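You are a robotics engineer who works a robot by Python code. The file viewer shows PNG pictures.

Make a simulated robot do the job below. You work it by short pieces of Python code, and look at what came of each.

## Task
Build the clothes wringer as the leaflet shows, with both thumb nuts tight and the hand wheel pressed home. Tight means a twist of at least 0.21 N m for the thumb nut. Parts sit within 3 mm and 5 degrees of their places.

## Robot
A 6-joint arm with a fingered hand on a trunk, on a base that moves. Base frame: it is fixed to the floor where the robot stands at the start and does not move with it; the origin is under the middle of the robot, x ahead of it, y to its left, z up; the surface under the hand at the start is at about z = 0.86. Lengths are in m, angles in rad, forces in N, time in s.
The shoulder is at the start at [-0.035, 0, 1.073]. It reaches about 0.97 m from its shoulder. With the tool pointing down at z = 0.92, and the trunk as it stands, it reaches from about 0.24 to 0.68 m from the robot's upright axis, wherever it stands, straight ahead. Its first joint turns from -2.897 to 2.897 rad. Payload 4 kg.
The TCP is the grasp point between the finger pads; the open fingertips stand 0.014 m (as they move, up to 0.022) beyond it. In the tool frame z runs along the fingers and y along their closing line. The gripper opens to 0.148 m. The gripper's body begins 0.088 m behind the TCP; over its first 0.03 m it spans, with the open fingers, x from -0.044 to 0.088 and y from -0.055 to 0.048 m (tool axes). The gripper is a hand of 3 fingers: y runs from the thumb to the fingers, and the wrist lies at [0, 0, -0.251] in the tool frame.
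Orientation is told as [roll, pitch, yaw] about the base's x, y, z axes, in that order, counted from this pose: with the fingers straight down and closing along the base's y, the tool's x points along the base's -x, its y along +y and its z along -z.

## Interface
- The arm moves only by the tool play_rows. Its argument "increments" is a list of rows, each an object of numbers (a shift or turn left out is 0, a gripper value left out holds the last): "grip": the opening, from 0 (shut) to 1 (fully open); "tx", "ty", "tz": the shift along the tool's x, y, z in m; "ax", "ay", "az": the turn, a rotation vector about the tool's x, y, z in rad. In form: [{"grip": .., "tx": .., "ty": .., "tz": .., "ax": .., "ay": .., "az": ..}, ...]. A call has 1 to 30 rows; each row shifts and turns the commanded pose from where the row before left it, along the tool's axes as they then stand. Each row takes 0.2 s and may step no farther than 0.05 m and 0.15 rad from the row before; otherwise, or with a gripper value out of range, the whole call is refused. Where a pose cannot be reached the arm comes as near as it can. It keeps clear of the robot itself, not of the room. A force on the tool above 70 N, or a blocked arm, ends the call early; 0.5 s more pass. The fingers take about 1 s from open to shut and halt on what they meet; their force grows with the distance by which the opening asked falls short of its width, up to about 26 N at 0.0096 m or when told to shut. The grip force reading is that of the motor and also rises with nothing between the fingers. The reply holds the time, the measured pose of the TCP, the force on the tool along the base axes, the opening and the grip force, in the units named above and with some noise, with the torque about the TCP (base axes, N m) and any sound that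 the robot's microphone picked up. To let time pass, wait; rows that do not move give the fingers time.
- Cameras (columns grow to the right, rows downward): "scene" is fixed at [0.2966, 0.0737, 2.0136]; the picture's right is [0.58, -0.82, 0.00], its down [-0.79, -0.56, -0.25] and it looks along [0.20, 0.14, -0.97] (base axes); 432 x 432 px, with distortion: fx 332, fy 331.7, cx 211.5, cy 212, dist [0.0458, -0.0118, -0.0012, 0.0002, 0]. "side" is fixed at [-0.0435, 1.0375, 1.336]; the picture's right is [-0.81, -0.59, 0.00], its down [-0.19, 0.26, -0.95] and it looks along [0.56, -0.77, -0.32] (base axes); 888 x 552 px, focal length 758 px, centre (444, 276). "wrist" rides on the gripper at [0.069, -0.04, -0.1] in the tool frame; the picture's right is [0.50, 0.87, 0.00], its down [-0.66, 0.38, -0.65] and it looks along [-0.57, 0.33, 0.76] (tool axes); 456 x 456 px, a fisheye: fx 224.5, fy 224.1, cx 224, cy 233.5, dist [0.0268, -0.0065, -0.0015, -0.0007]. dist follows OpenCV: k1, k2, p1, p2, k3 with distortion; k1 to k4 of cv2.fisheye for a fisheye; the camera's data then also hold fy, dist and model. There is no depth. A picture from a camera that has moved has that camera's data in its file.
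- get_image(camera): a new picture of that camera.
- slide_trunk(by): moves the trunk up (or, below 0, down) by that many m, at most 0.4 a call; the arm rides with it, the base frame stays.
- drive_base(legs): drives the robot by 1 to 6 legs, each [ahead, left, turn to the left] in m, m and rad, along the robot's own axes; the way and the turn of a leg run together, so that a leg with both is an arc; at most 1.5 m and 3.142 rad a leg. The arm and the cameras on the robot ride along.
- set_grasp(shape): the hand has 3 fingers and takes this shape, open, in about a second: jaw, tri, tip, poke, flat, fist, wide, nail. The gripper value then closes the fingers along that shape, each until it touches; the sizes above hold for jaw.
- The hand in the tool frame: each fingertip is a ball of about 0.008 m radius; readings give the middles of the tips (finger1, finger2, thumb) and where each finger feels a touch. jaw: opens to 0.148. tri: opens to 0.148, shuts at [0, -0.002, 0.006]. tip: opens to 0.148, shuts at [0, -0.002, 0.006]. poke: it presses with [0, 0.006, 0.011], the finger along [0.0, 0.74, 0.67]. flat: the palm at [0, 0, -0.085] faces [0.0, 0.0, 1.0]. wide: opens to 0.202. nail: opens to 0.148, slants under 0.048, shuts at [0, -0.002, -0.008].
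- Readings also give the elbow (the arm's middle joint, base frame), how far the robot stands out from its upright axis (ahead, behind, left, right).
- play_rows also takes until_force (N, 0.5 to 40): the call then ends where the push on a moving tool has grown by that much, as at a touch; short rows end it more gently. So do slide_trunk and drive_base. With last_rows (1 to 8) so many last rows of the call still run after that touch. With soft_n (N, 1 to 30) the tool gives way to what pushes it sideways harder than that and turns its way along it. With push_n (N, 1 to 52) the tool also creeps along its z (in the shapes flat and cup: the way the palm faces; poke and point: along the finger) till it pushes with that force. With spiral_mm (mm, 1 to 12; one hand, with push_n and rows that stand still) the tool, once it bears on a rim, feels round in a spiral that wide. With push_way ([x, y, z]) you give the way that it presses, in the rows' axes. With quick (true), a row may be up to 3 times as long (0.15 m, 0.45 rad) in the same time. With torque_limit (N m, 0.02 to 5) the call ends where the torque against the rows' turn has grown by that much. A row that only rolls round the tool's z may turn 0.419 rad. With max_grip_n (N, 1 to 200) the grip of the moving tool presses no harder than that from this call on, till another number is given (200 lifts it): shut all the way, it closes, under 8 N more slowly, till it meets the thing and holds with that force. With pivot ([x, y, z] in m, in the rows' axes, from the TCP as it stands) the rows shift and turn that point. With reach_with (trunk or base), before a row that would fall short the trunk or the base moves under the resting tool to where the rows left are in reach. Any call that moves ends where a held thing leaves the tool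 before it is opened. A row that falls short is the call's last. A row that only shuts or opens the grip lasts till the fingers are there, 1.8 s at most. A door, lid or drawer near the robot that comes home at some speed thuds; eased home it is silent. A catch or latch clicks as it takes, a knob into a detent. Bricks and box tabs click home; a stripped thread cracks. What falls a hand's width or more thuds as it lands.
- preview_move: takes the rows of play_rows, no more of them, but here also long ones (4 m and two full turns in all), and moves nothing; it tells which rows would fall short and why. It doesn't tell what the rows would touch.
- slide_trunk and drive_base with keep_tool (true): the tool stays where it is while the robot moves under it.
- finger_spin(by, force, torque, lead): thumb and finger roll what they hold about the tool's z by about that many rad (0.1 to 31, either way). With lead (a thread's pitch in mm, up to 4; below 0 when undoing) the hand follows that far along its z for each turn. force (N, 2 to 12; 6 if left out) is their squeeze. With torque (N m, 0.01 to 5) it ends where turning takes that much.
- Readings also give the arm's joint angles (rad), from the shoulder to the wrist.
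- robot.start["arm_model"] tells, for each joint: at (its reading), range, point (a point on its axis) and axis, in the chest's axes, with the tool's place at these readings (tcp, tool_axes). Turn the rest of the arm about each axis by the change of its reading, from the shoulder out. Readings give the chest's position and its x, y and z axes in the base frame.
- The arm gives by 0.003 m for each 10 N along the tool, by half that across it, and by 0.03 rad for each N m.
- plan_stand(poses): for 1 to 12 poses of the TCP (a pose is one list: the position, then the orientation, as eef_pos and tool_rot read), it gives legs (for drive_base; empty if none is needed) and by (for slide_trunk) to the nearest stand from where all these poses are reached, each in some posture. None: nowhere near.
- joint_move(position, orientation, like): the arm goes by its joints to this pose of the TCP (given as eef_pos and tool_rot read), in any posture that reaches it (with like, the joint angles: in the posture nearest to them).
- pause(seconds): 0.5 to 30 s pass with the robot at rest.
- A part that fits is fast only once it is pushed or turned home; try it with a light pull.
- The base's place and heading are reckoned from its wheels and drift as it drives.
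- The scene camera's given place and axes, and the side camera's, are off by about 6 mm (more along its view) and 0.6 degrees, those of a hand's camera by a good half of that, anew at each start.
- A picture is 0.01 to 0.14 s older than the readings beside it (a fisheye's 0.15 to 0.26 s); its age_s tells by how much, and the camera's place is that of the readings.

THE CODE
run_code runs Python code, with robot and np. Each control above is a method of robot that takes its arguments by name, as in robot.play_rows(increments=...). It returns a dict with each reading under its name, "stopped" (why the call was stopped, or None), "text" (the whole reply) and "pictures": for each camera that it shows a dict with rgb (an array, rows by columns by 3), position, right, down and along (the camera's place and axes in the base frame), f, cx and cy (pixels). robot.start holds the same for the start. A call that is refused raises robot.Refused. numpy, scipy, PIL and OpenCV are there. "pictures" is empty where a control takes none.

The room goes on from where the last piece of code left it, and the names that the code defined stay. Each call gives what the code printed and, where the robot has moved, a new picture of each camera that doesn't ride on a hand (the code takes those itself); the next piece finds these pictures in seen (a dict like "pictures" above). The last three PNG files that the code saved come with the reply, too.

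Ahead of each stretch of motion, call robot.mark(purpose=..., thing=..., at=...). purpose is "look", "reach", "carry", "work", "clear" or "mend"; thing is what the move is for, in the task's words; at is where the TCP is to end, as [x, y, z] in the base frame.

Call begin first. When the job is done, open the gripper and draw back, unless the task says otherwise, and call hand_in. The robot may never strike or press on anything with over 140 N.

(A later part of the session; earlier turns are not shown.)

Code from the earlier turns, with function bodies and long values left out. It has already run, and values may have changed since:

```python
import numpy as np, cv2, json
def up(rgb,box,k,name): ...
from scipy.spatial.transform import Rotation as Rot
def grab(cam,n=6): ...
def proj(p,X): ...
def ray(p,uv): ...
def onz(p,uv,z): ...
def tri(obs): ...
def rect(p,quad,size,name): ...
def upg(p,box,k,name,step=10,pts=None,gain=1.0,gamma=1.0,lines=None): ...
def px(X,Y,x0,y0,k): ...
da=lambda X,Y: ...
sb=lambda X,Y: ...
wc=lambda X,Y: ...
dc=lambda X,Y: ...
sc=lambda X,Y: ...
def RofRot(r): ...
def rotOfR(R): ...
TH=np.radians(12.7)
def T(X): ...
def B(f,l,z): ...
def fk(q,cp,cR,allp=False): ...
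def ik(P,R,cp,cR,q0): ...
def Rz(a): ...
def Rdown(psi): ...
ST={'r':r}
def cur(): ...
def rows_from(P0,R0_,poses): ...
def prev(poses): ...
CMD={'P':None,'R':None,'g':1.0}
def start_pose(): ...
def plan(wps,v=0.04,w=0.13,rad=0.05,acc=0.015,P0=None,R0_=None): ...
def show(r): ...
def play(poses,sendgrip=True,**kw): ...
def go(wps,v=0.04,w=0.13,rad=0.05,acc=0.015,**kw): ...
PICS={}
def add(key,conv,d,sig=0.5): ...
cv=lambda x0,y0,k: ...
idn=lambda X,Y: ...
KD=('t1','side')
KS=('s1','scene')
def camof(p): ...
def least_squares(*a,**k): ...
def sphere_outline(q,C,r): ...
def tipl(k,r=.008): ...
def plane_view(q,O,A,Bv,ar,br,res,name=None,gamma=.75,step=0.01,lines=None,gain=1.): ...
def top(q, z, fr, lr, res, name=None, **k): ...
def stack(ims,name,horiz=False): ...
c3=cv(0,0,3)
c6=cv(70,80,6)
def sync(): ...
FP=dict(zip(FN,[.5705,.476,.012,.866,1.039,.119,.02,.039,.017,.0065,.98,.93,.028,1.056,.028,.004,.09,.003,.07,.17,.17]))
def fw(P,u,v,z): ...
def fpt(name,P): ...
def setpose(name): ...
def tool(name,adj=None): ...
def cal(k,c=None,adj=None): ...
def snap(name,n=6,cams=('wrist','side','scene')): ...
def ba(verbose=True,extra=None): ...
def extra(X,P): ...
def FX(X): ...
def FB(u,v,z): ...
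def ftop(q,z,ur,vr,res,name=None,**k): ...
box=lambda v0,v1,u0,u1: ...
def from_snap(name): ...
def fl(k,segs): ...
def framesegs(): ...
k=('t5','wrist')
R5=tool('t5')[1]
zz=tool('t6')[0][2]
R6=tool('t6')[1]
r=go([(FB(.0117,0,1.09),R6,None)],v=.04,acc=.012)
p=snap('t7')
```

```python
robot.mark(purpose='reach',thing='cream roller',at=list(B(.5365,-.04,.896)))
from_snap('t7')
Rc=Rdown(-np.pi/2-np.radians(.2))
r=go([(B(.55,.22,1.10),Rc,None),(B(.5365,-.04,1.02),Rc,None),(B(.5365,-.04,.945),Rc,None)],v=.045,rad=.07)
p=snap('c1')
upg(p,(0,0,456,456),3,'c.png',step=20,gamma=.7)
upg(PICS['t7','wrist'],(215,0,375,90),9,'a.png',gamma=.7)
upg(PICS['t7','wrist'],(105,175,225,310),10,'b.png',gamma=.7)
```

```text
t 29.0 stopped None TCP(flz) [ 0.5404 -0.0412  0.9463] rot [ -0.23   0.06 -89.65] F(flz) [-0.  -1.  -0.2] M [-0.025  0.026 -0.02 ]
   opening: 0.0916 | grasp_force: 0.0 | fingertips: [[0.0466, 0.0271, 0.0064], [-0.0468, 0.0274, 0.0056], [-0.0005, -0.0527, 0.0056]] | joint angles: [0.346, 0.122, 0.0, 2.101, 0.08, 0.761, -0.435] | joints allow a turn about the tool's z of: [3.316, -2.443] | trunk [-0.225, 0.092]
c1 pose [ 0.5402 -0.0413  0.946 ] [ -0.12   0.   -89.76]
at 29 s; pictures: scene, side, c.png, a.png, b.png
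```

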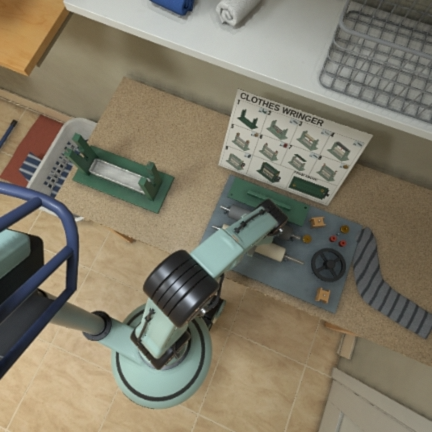

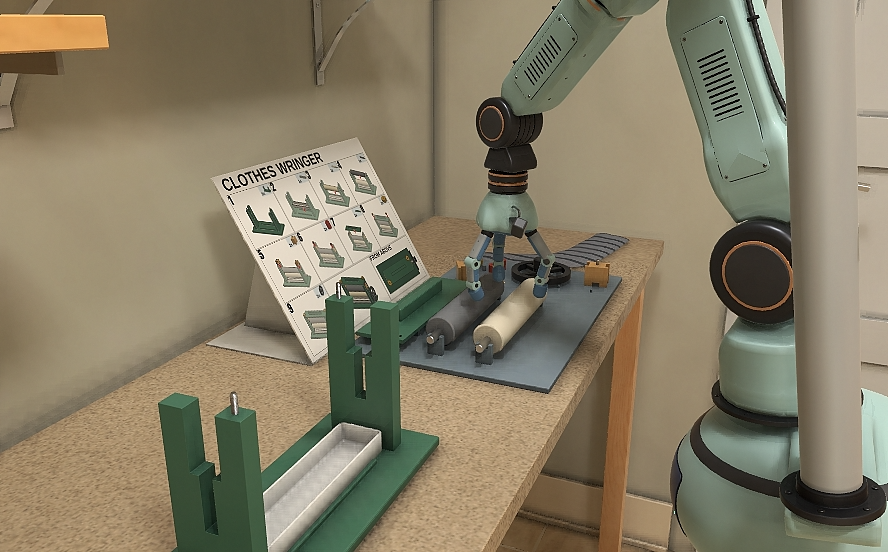

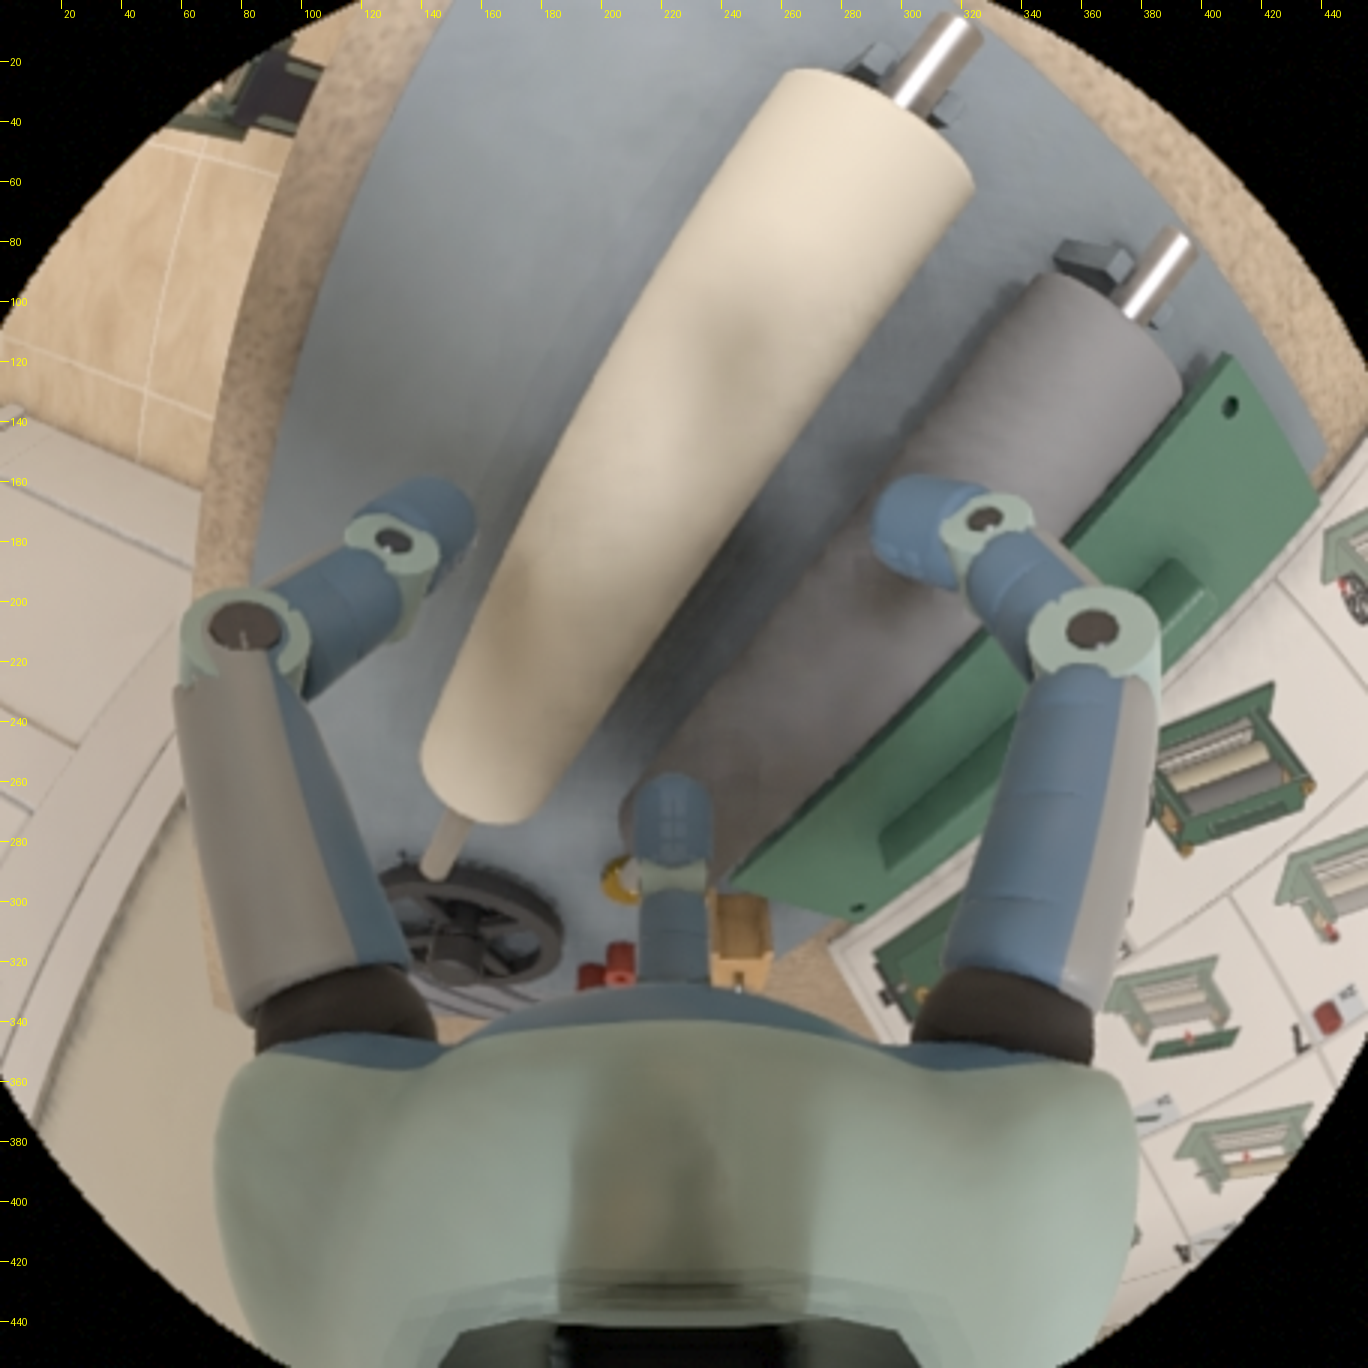

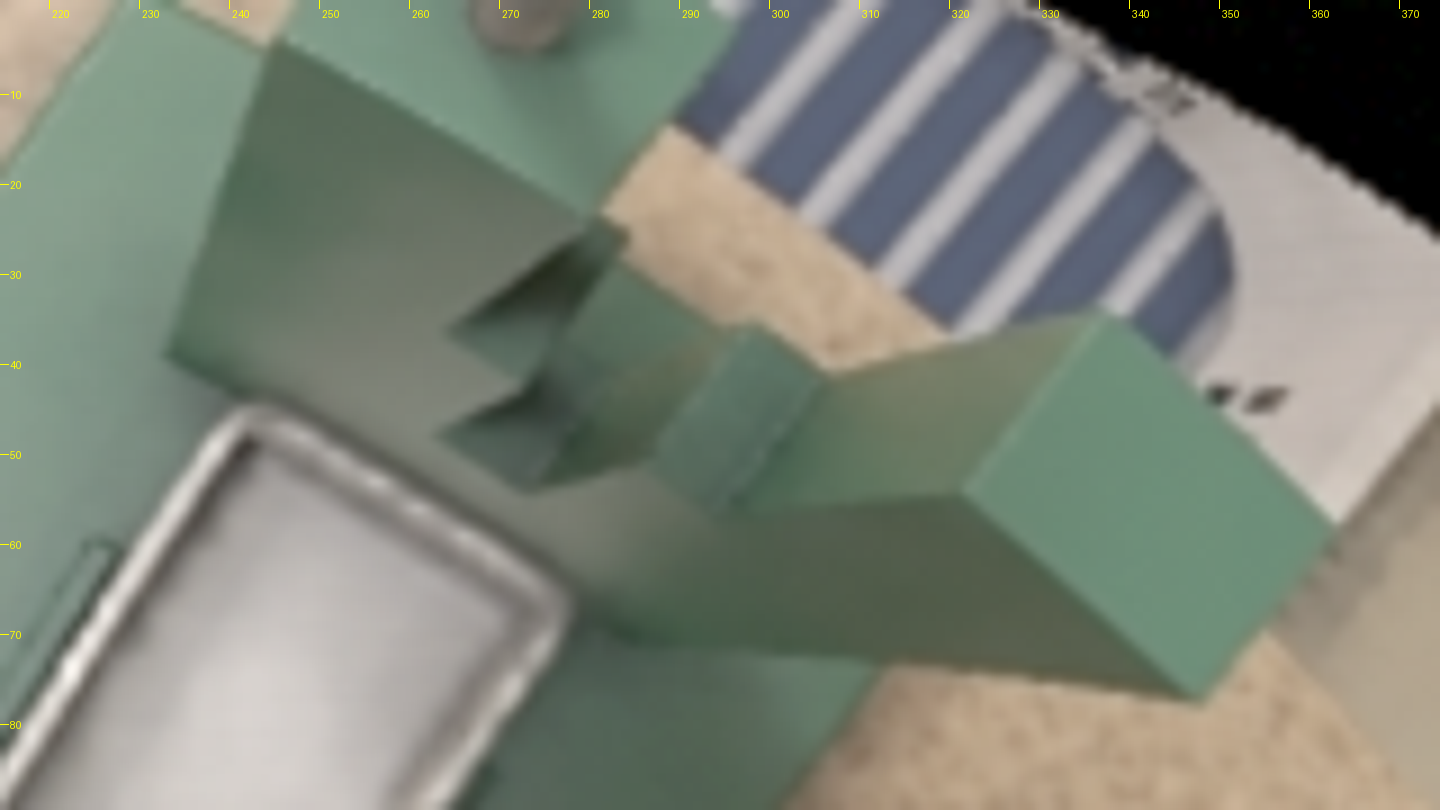

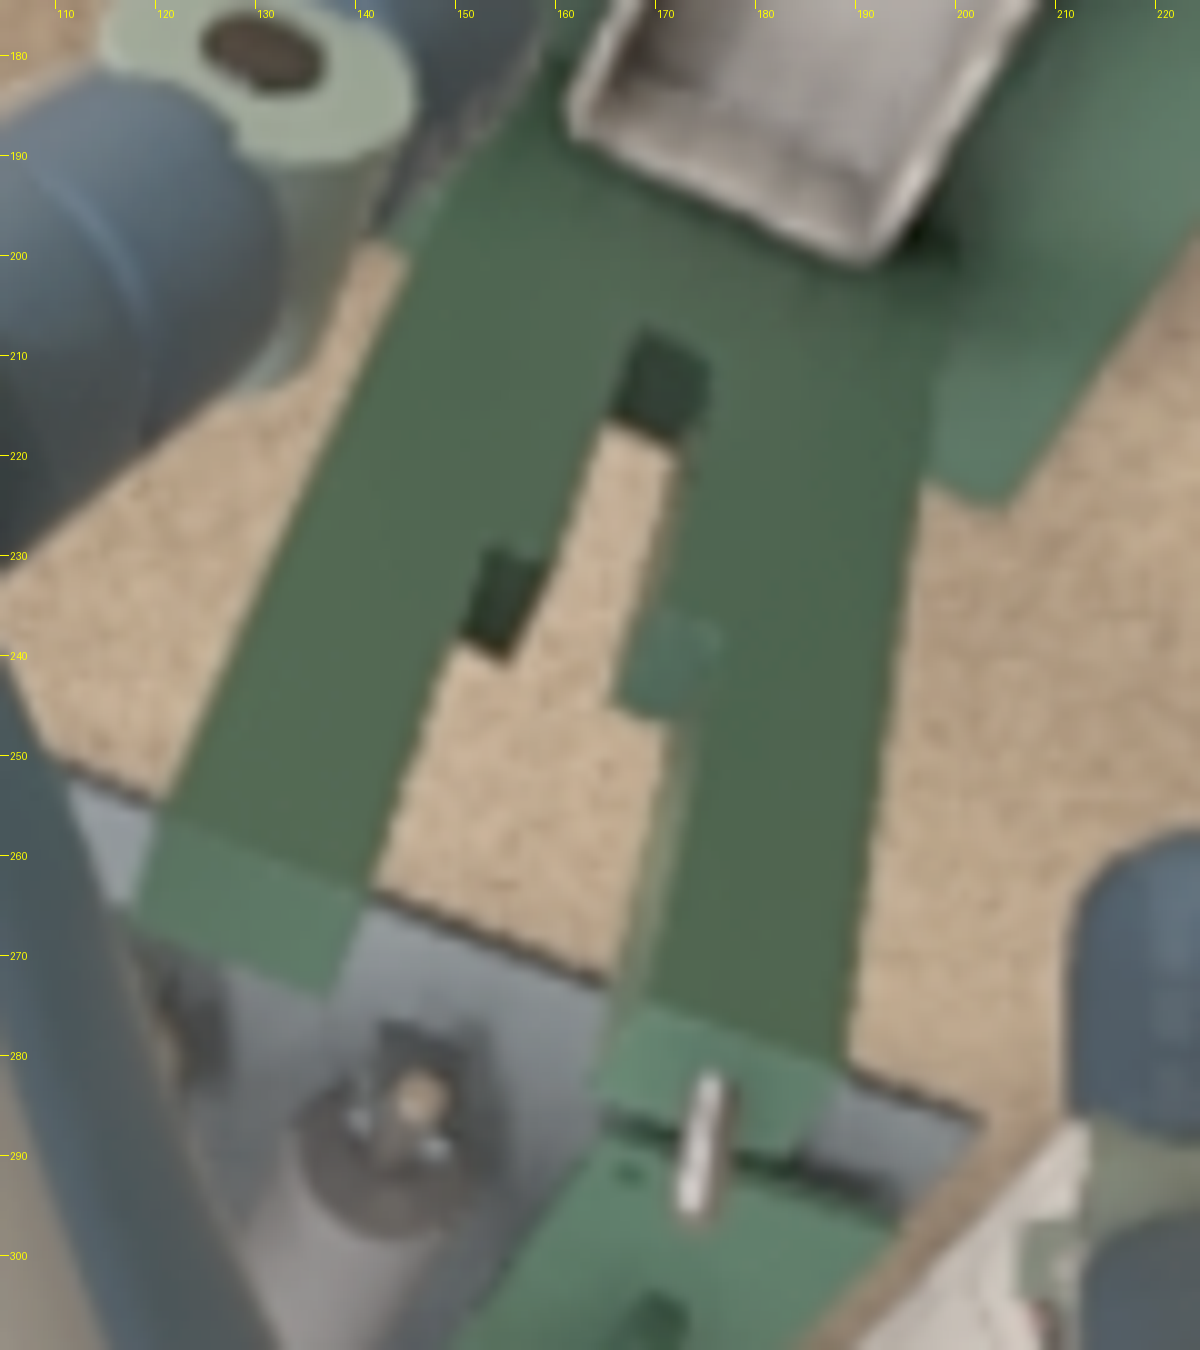

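```python
import re,ast
def pv(row):
    t=robot.preview_move(increments=[row])['text']
    m=re.search(r'\(base frame\): (\[\[.*\]\])',t);return np.array(ast.literal_eval(m.group(1))),t
print(pv(dict(tx=0))[1]);print(pv(dict(tx=1.0))[1]);print(pv(dict(tx=-1.0))[1])
def get_cmd(verbose=True):
    D=[np.array(d) for d in ([.9013,0,0],[-.9004,0,0],[0,.9007,0],[0,-.9001,0],[0,0,.9005],[0,0,-.9009])]
    tips=np.array(ST['r']['fingertips']);A=[];Y=[]
    for d in D:
        y=pv(dict(tx=float(d[0]),ty=float(d[1]),tz=float(d[2])))[0];A+=list(tips+d);Y+=list(y)
    A=np.array(A);Y=np.array(Y);R=Rot.align_vectors(Y-Y.mean(0),A-A.mean(0))[0].as_matrix();P=Y.mean(0)-R@A.mean(0)
    if verbose: print('cmd',T(P),np.degrees(rotOfR(Rz(-TH)@R)).round(2),'fit',np.abs(A@R.T+P-Y).max().round(4))
    return P,R
get_cmd()
```

```text
every row is in reach
fingertips at the last pose, as now bent (base frame): [[0.55, 0.128, 0.94], [0.57, 0.038, 0.94], [0.482, 0.066, 0.94]]
would fall short: row 1 (row 1: the arm is stretched; short by 0.257 m and 0.0 rad; no clear posture reaches the last pose from here; it does with the base 0.0 m ahead and 0.45 to the left; with reach_with the robot looks for a place from which the rows are in reach)
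fingertips at the last pose, as now bent (base frame): [[0.33, 1.104, 0.937], [0.35, 1.014, 0.938], [0.262, 1.041, 0.938]]
would fall short: row 1 (row 1: the arm is stretched; short by 0.537 m and 0.0 rad; no clear posture reaches the last pose from here; with reach_with the robot looks for a place from which the rows are in reach)
fingertips at the last pose, as now bent (base frame): [[0.77, -0.847, 0.942], [0.79, -0.937, 0.942], [0.702, -0.91, 0.942]]
cmd [ 0.5375 -0.0417  0.9458] [ -0.14  -0.13 -90.  ] fit 0.0012
at 29 s; pictures: scene, side
```

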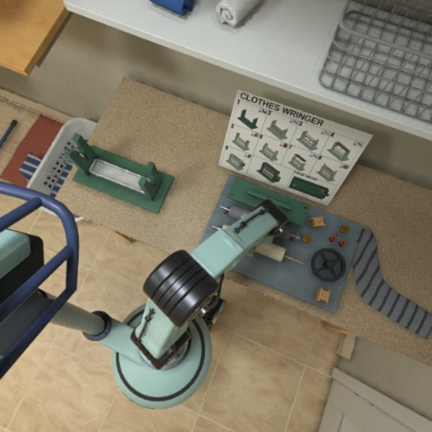

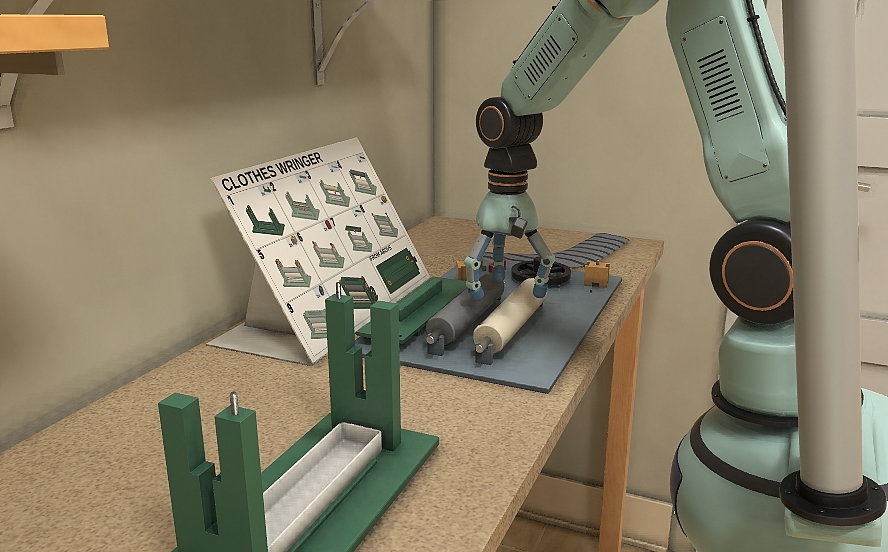

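```python
k=('t7','wrist')
add(k,cv(215,0,9),{'F:-W,a,zt':(277,38),'F:-W,a,zb':(165,356),'F:-w1,a,zt':(590,218),'F:w1,a,zt':(960,490),'F:W,a,zt':(1201,706),'F:W,a+t,zt':(1340,526),'F:w1,a+t,zt':(1106,305),'F:w2,a+t,zs':(752,318),'F:w1,a+t,zs':(828,376),'F:w1,a,zs':(720,518),'F:w2,a,zs':(643,464),'F:w2,a,z0':(528,494),'F:-w2,a,z0':(437,434),'F:-w2,a,zs':(524,385),'F:-w1,a,zs':(445,333),'F:-ri-rw/2,rl,zb+rh':(105,540)},.6)
add(k,cv(105,175,10),{'F:-W,-a,zt':(160,812),'F:-W,-a-t,zt':(128,922),'F:-w1,-a-t,zt':(330,998),'F:-w1,-a,zt':(368,893),'F:w1,-a,zt':(643,997),'F:W,-a,zt':(848,1068),'F:w1,-a-t,zt':(592,1096),'F:sf,-a-t/2,zst':(696,1222),'F:-w2,-a,z0':(647,324),'F:-w2,-a-t,z0':(607,419),'F:w2,-a-t,z0':(676,450),'F:-w1,-a,zs':(485,543),'F:-w2,-a-t,zs':(510,666),'F:w2,-a-t,zs':(610,706),'F:pw,-pr,zb':(1001,514),'grey_L':(421,1095),'holeL':(628,1173),'mat_LB':(986,1126)},.6)
add(('c1','wrist'),c3,{'holeL':(1231,406),'holeR':(857,908),'leaf_BR':(828,944),'blk2_pin':(738,990),'bar_LF':(1227,351),'bar_LB':(1321,502),'bar_RF':(727,877),'bar_RB':(857,923)},.6)
add(('s1','wrist'),c6,{'bar_LF':(1163,891),'bar_RF':(494,737),'bar_RB':(472,888)},.7)
add(KD,da,{'bar_LB':(862,251)},.7)
add(KS,sc,{'bar_LF':(188,584),'bar_RF':(561,733),'bar_RB':(598,627),'bar_LB':(228,487)},.7)
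ba(verbose=['mat','shelf','bar','hole','cream','grey'],extra=extra)
print(T(tool('c1')[0]))
stack([top(('c1','wrist'),.892,(.48,.64),(.13,-.24),.00025)],'a.png')
upg(PICS['t7','wrist'],(105,0,375,310),4,'b.png',gamma=.7,lines=fl(('t7','wrist'),framesegs()))
```

```text
rms 0.69
wrist [ 2.1 -0.3 -2.  -4.8 -2.8  2. ] sd [0.4 1.7 1.9 1.4 1.3 1.3]
side [ 9.7  4.3  1.2 -4.8 -6.8 -1.9] sd [1.3 2.4 1.8 1.  1.2 1.2]
scene [-5.6  2.   6.7  2.8 -3.4 -6.6] sd [4.2 3.8 2.7 3.3 3.4 1.3]
cf=568.5(0.6) cl=476.6(0.8) yaw=19.1(1.3) zb=867.7(2.5) zt=1039.2(2.4) a=118.2(0.3) t=19.3(0.2) W=39.5(0.2) w1=15.8(0.1) w2=6.6(0.1) zs=980.1(2.4) z0=926.1(2.5) sf=28.1(0.3) zst=1058.0(2.4) ri=29.8(0.4) rw=3.8(0.8) rl=89.2(0.4) rh=4.4(0.6) pw=73.4(0.5) pl=167.2(2.0) pr=167.8(0.9)
bar_LB [0.7282 0.1023 0.879 ] [1.2 1.  2.6]
bar_LF [0.6477 0.1016 0.877 ] [3.  2.5 4.9]
bar_RB [ 0.7292 -0.1784  0.8798] [2.5 1.4 3.2]
bar_RF [ 0.6497 -0.1781  0.8764] [1.9 1.5 3.2]
cream_L [0.5249 0.1086 0.8926] [0.9 1.  2.5]
grey_L [0.6003 0.1087 0.8928] [0.9 1.1 2.6]
holeL [0.6587 0.0896 0.8816] [0.8 0.8 2.5]
holeR [ 0.717  -0.1664  0.8804] [2.  1.2 3. ]
mat_LF [0.4181 0.1256 0.8588] [0.8 1.1 2.5]
mat_RF [ 0.419  -0.3726  0.8622] [1.  1.7 2.8]
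shelf_b [0.6058 0.615  1.3119] [1.8 1.3 2.5]
shelf_t [0.6062 0.6145 1.3328] [1.8 1.3 2.5]
  big ('s1', 'wrist') bar_RF [ 0.1 -1.6]
  big ('t3', 'side') T:cam [-0.1  1.3]
  big ('t4', 'wrist') F:-W,a,zt [-1.4  0.2]
  big ('t4', 'wrist') blk2_pin [-0.1 -1.6]
  big ('t7', 'wrist') F:-w2,-a-t,z0 [-1.2 -0.4]
[ 0.5405 -0.0415  0.9465]
at 29 s; pictures: a.png, b.png
```

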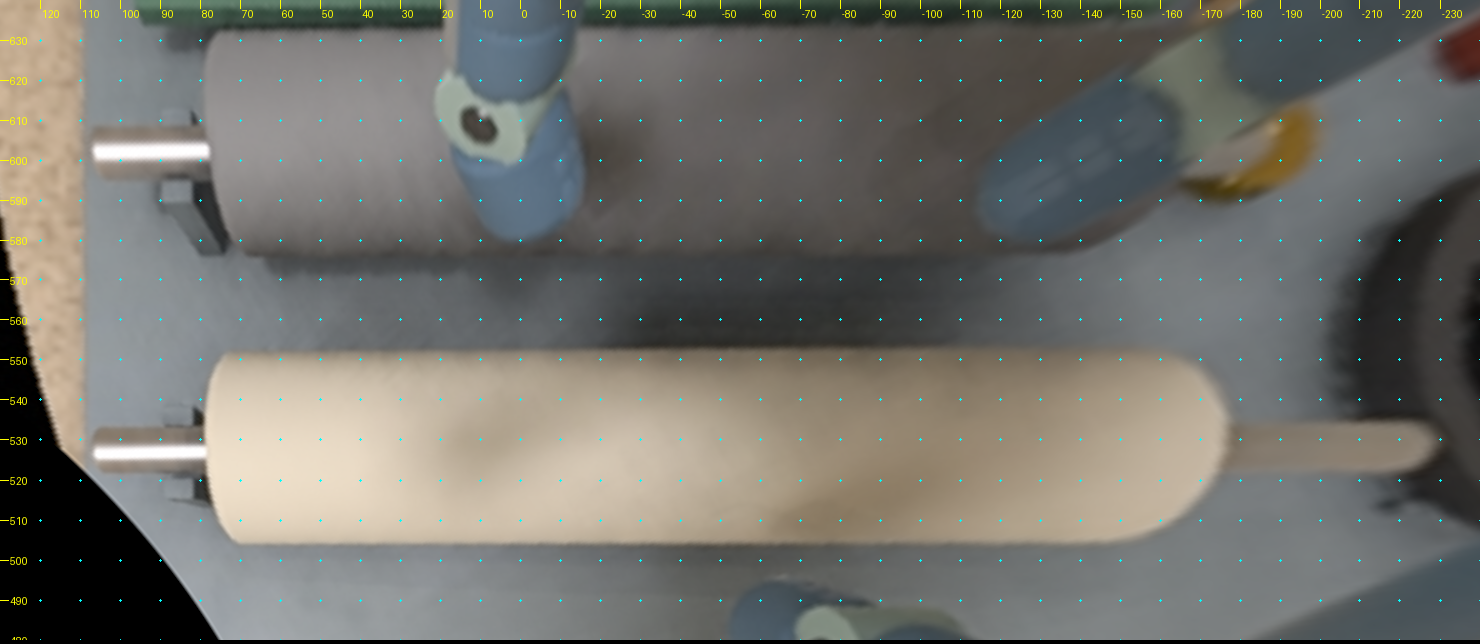

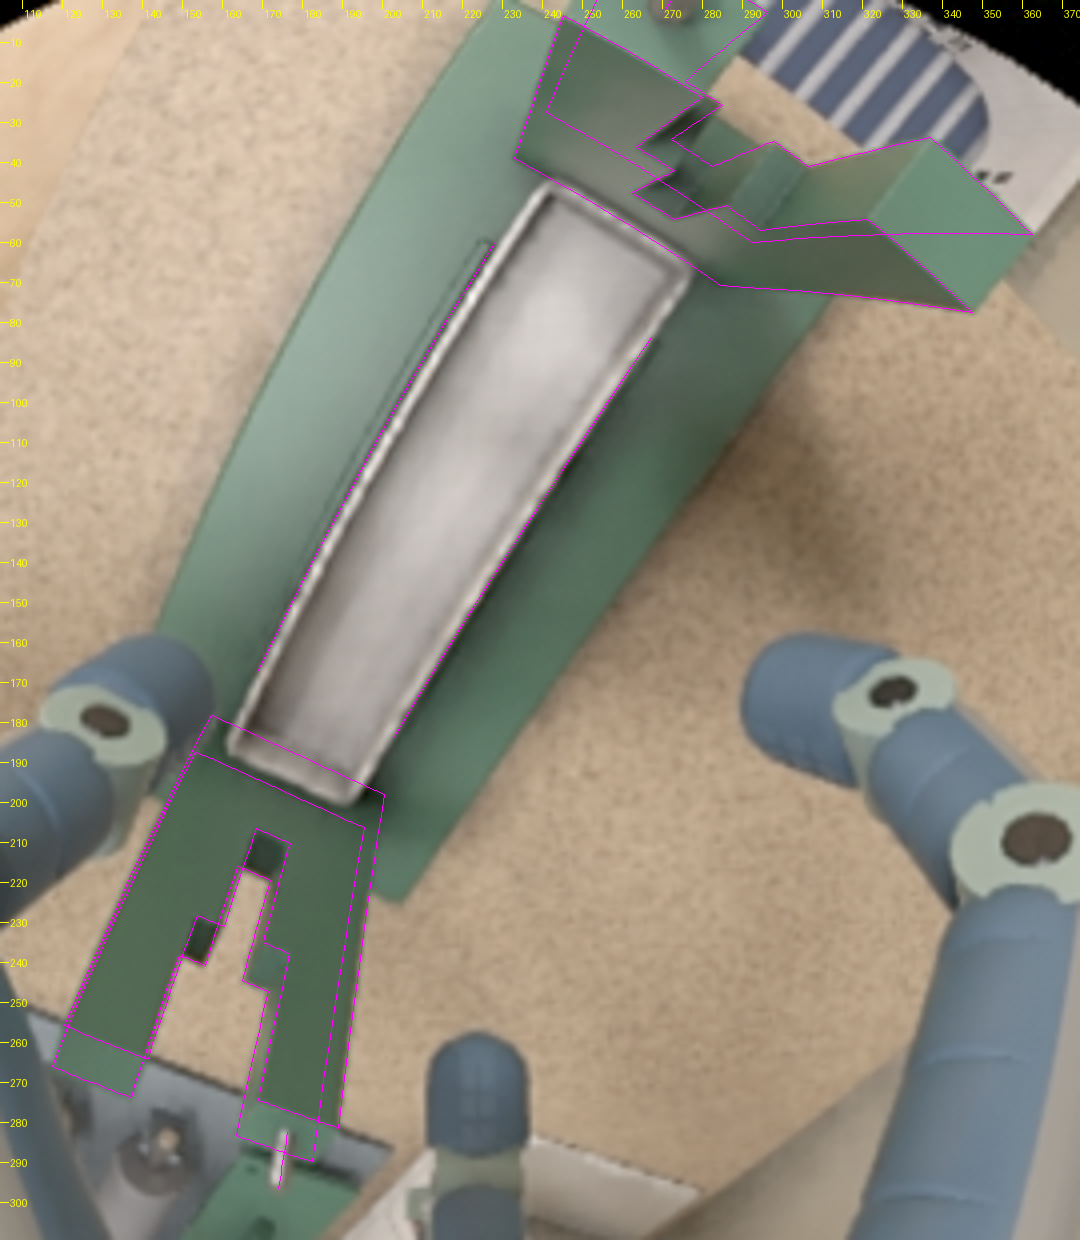

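```python
LOG=[]
def rebase(name=None):
    P,R=get_cmd();CMD['P'],CMD['R']=P,R
    if name:
        Pm,Rm=tool(name);print('  measured-commanded',(T(Pm-P)*1000).round(1),np.degrees(T(Rot.from_matrix(Rm@R.T).as_rotvec())).round(2));LOG.append((name,P,R,Pm,Rm))
    return P,R
def grip(g,**kw):
    r=robot.play_rows(increments=[dict(grip=g)],**kw);ST['r']=r;CMD['g']=g;show(r);return r
P,R=rebase('c1')
Rc=Rdown(-np.pi/2-np.radians(.1))
r=go([(B(.5355,-.041,.925),Rc,.55),(B(.5355,-.041,.895),Rc,.55)],v=.012,acc=.008,rad=.005)
if not r['stopped']: grip(0.2,max_grip_n=20)
p=snap('c2');rebase('c2')
upg(p,(0,0,456,456),3,'c.png',step=20,gamma=.7)
upg(PICS['c2','side'],(440,220,600,380),7,'b.png',gamma=.8)
```

```text
cmd [ 0.5375 -0.0417  0.9458] [ -0.14  -0.13 -90.  ] fit 0.0012
  measured-commanded [3.  0.2 0.7] [ 0.11 -0.05  0.24]
t 30.7 stopped None TCP(flz) [ 0.5353 -0.0412  0.8968] rot [ -0.29  -0.11 -90.22] F(flz) [-0.8 -0.2  0.7] M [0.034 0.013 0.02 ]
   opening: 0.0817 | grasp_force: 0.1 | fingertips: [[0.0423, 0.0239, 0.0057], [-0.0425, 0.0243, 0.0052], [-0.0004, -0.05, 0.0065]] | joint angles: [0.339, 0.213, 0.0, 2.155, 0.093, 0.618, -0.438] | joints allow a turn about the tool's z of: [3.491, -2.443] | trunk [-0.225, 0.092]
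t 31.9 stopped None TCP(flz) [ 0.5362 -0.0421  0.8934] rot [ -0.17   0.   -90.22] F(flz) [-0.4 -0.5 -0.8] M [-0.038 -0.125  0.01 ]
   mean force: [0.53, 0.01, -0.15] | opening: 0.0497 | grasp_force: 20.4 | fingertips: [[0.0185, 0.0175, 0.0037], [-0.0183, 0.0171, 0.0023], [0.0, -0.0361, 0.0064]] | touch: [[0.0187, 0.0123, 0.0015], [-0.0185, 0.0121, 0.0017], [-0.0004, -0.0329, 0.0006]] | joint angles: [0.34, 0.216, 0.0, 2.159, 0.096, 0.611, -0.442] | joints allow a turn about the tool's z of: [3.491, -2.443] | trunk [-0.225, 0.092]
c2 pose [ 0.536  -0.0415  0.8942] [ -0.13   0.01 -90.21]
cmd [ 0.5356 -0.0414  0.8949] [  0.    -0.   -90.09] fit 0.001
  measured-commanded [ 0.4 -0.1 -0.7] [ 0.01  0.14 -0.12]
at 32 s; pictures: scene, side, c.png, b.png
```

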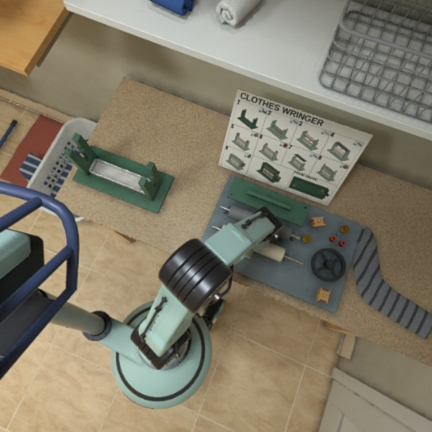

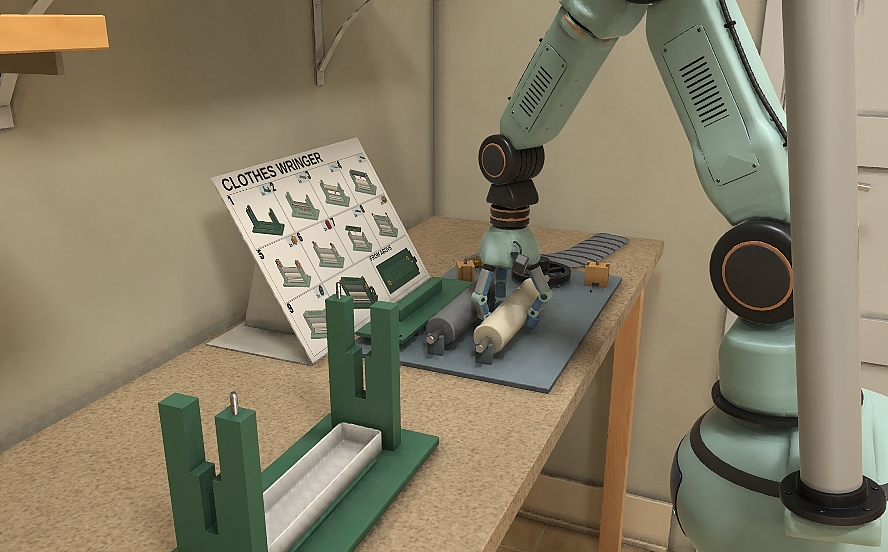

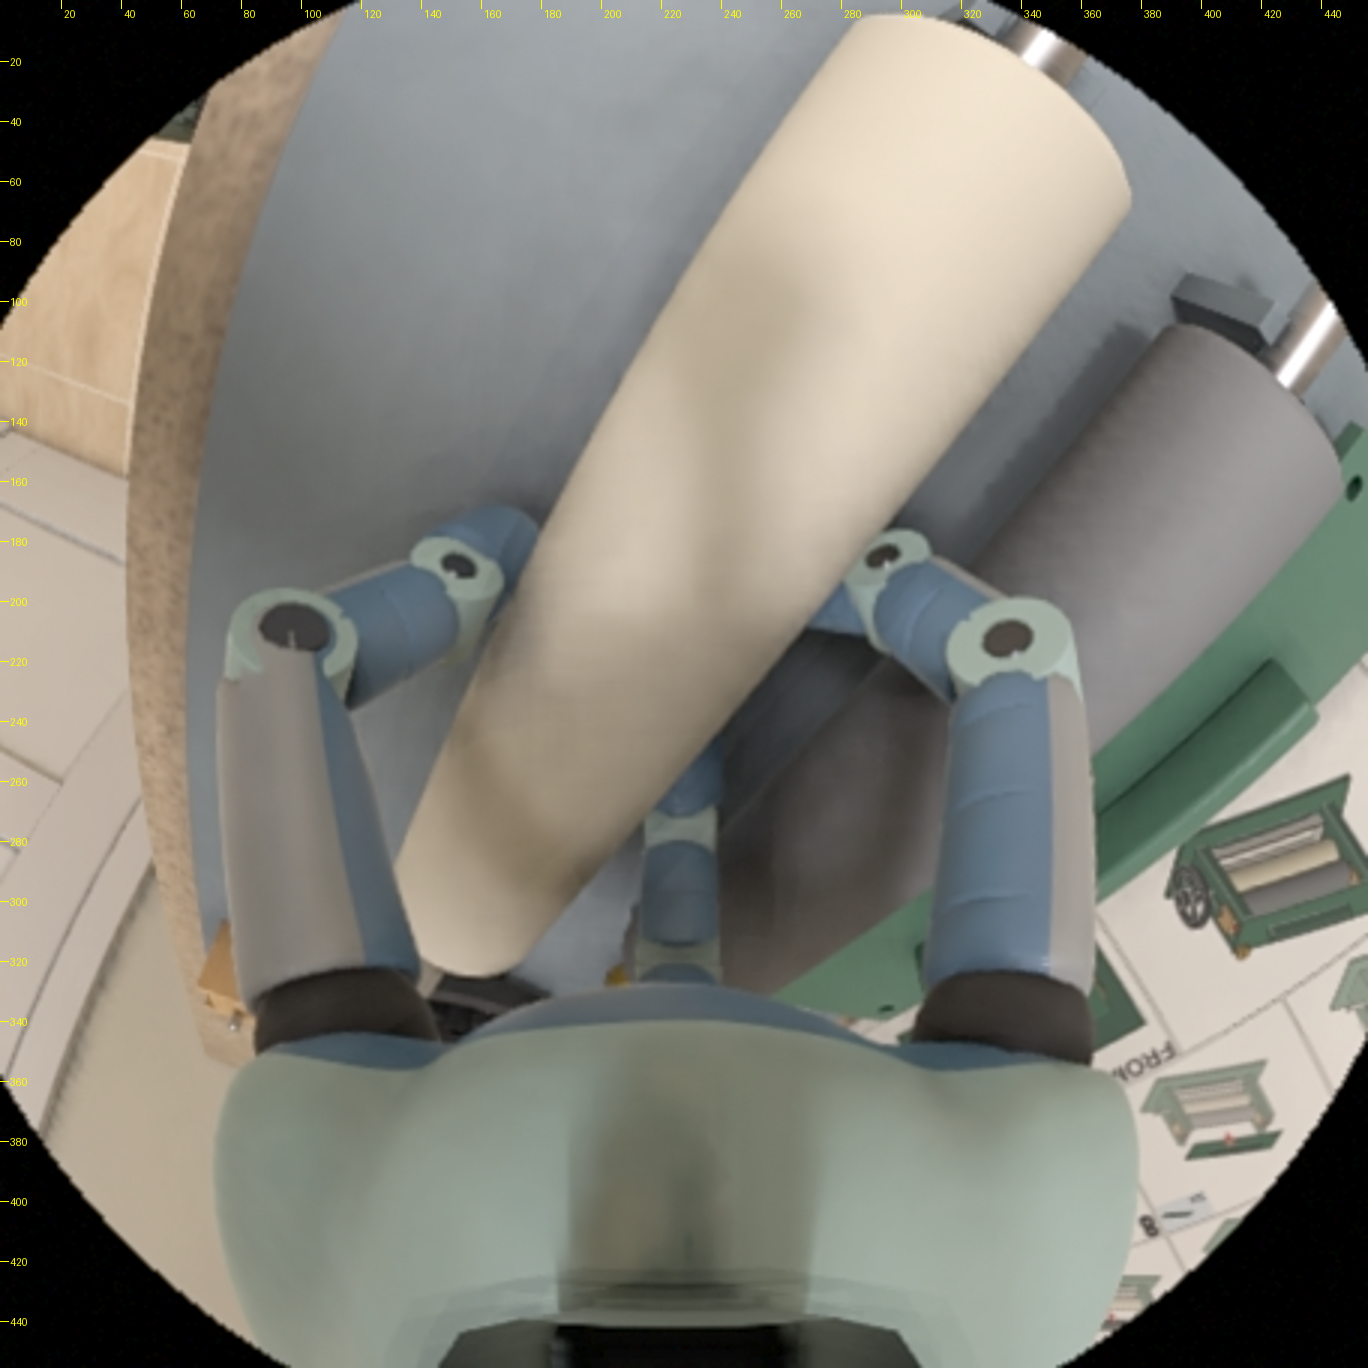

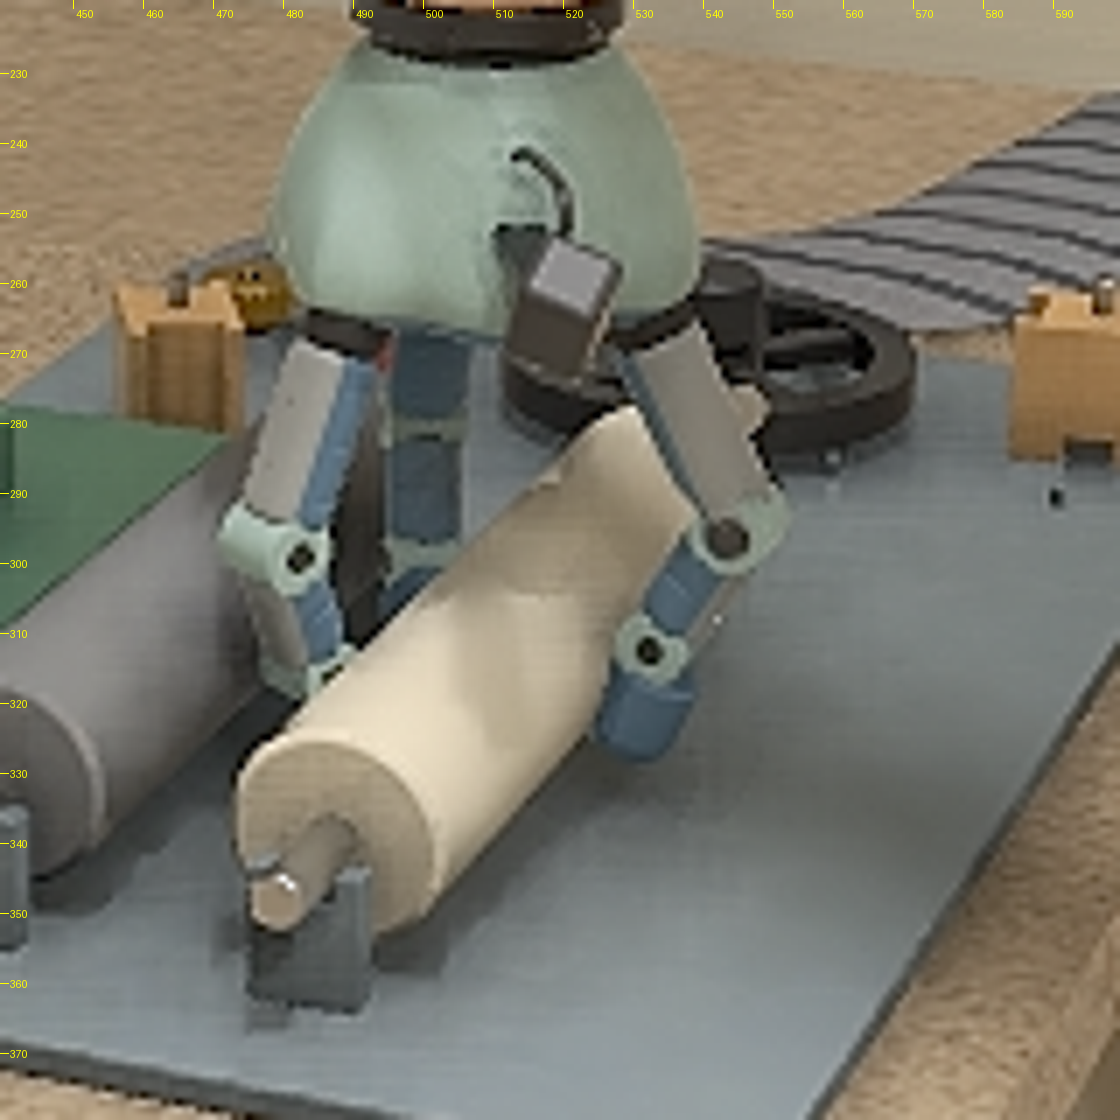

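```python
robot.mark(purpose='carry',thing='cream roller',at=list(FB(.0104,-.0045,.934)))
def RF(dpsi=0): return Rdown(-np.pi/2+FP['yaw']+dpsi)
r=go([(B(.5356,-.0414,1.0),Rc,None),(B(.55,.14,1.105),Rc,None),(FB(.0104,-.0045,1.10),RF(),None)],v=.04,rad=.06,acc=.007)
p=snap('c3');rebase('c3');print(FX(tool('c3')[0]))
upg(p,(0,0,456,456),3,'c.png',step=20,gamma=.7)
upg(PICS['c3','side'],(140,170,440,440),5,'b.png',gamma=.8)
```

```text
t 36.7 stopped None TCP(flz) [0.5799 0.4741 1.1005] rot [ -0.06  -0.06 -88.96] F(flz) [-0.9  0.  -7.8] M [-0.001 -0.051  0.01 ]
   opening: 0.0471 | grasp_force: 19.9 | fingertips: [[0.0164, 0.0164, 0.0035], [-0.0148, 0.0167, 0.0031], [-0.0004, -0.0353, 0.0058]] | touch: [[0.0158, 0.0117, 0.0009], [-0.0145, 0.0125, 0.0015], [0.0002, -0.0334, -0.0007]] | joint angles: [-0.827, 0.391, 0.0, 1.255, -0.127, 1.381, 0.792] | joints allow a turn about the tool's z of: [2.094, -3.665] | trunk [-0.225, 0.092]
c3 pose [0.5806 0.4734 1.1002] [ -0.01  -0.02 -88.91]
cmd [0.5797 0.4722 1.1001] [  0.     0.   -88.92] fit 0.0008
  measured-commanded [0.9 1.2 0.1] [-0.02  0.01  0.01]
[ 0.012  -0.0034  1.1002]
at 37 s; pictures: scene, side, c.png, b.png
```

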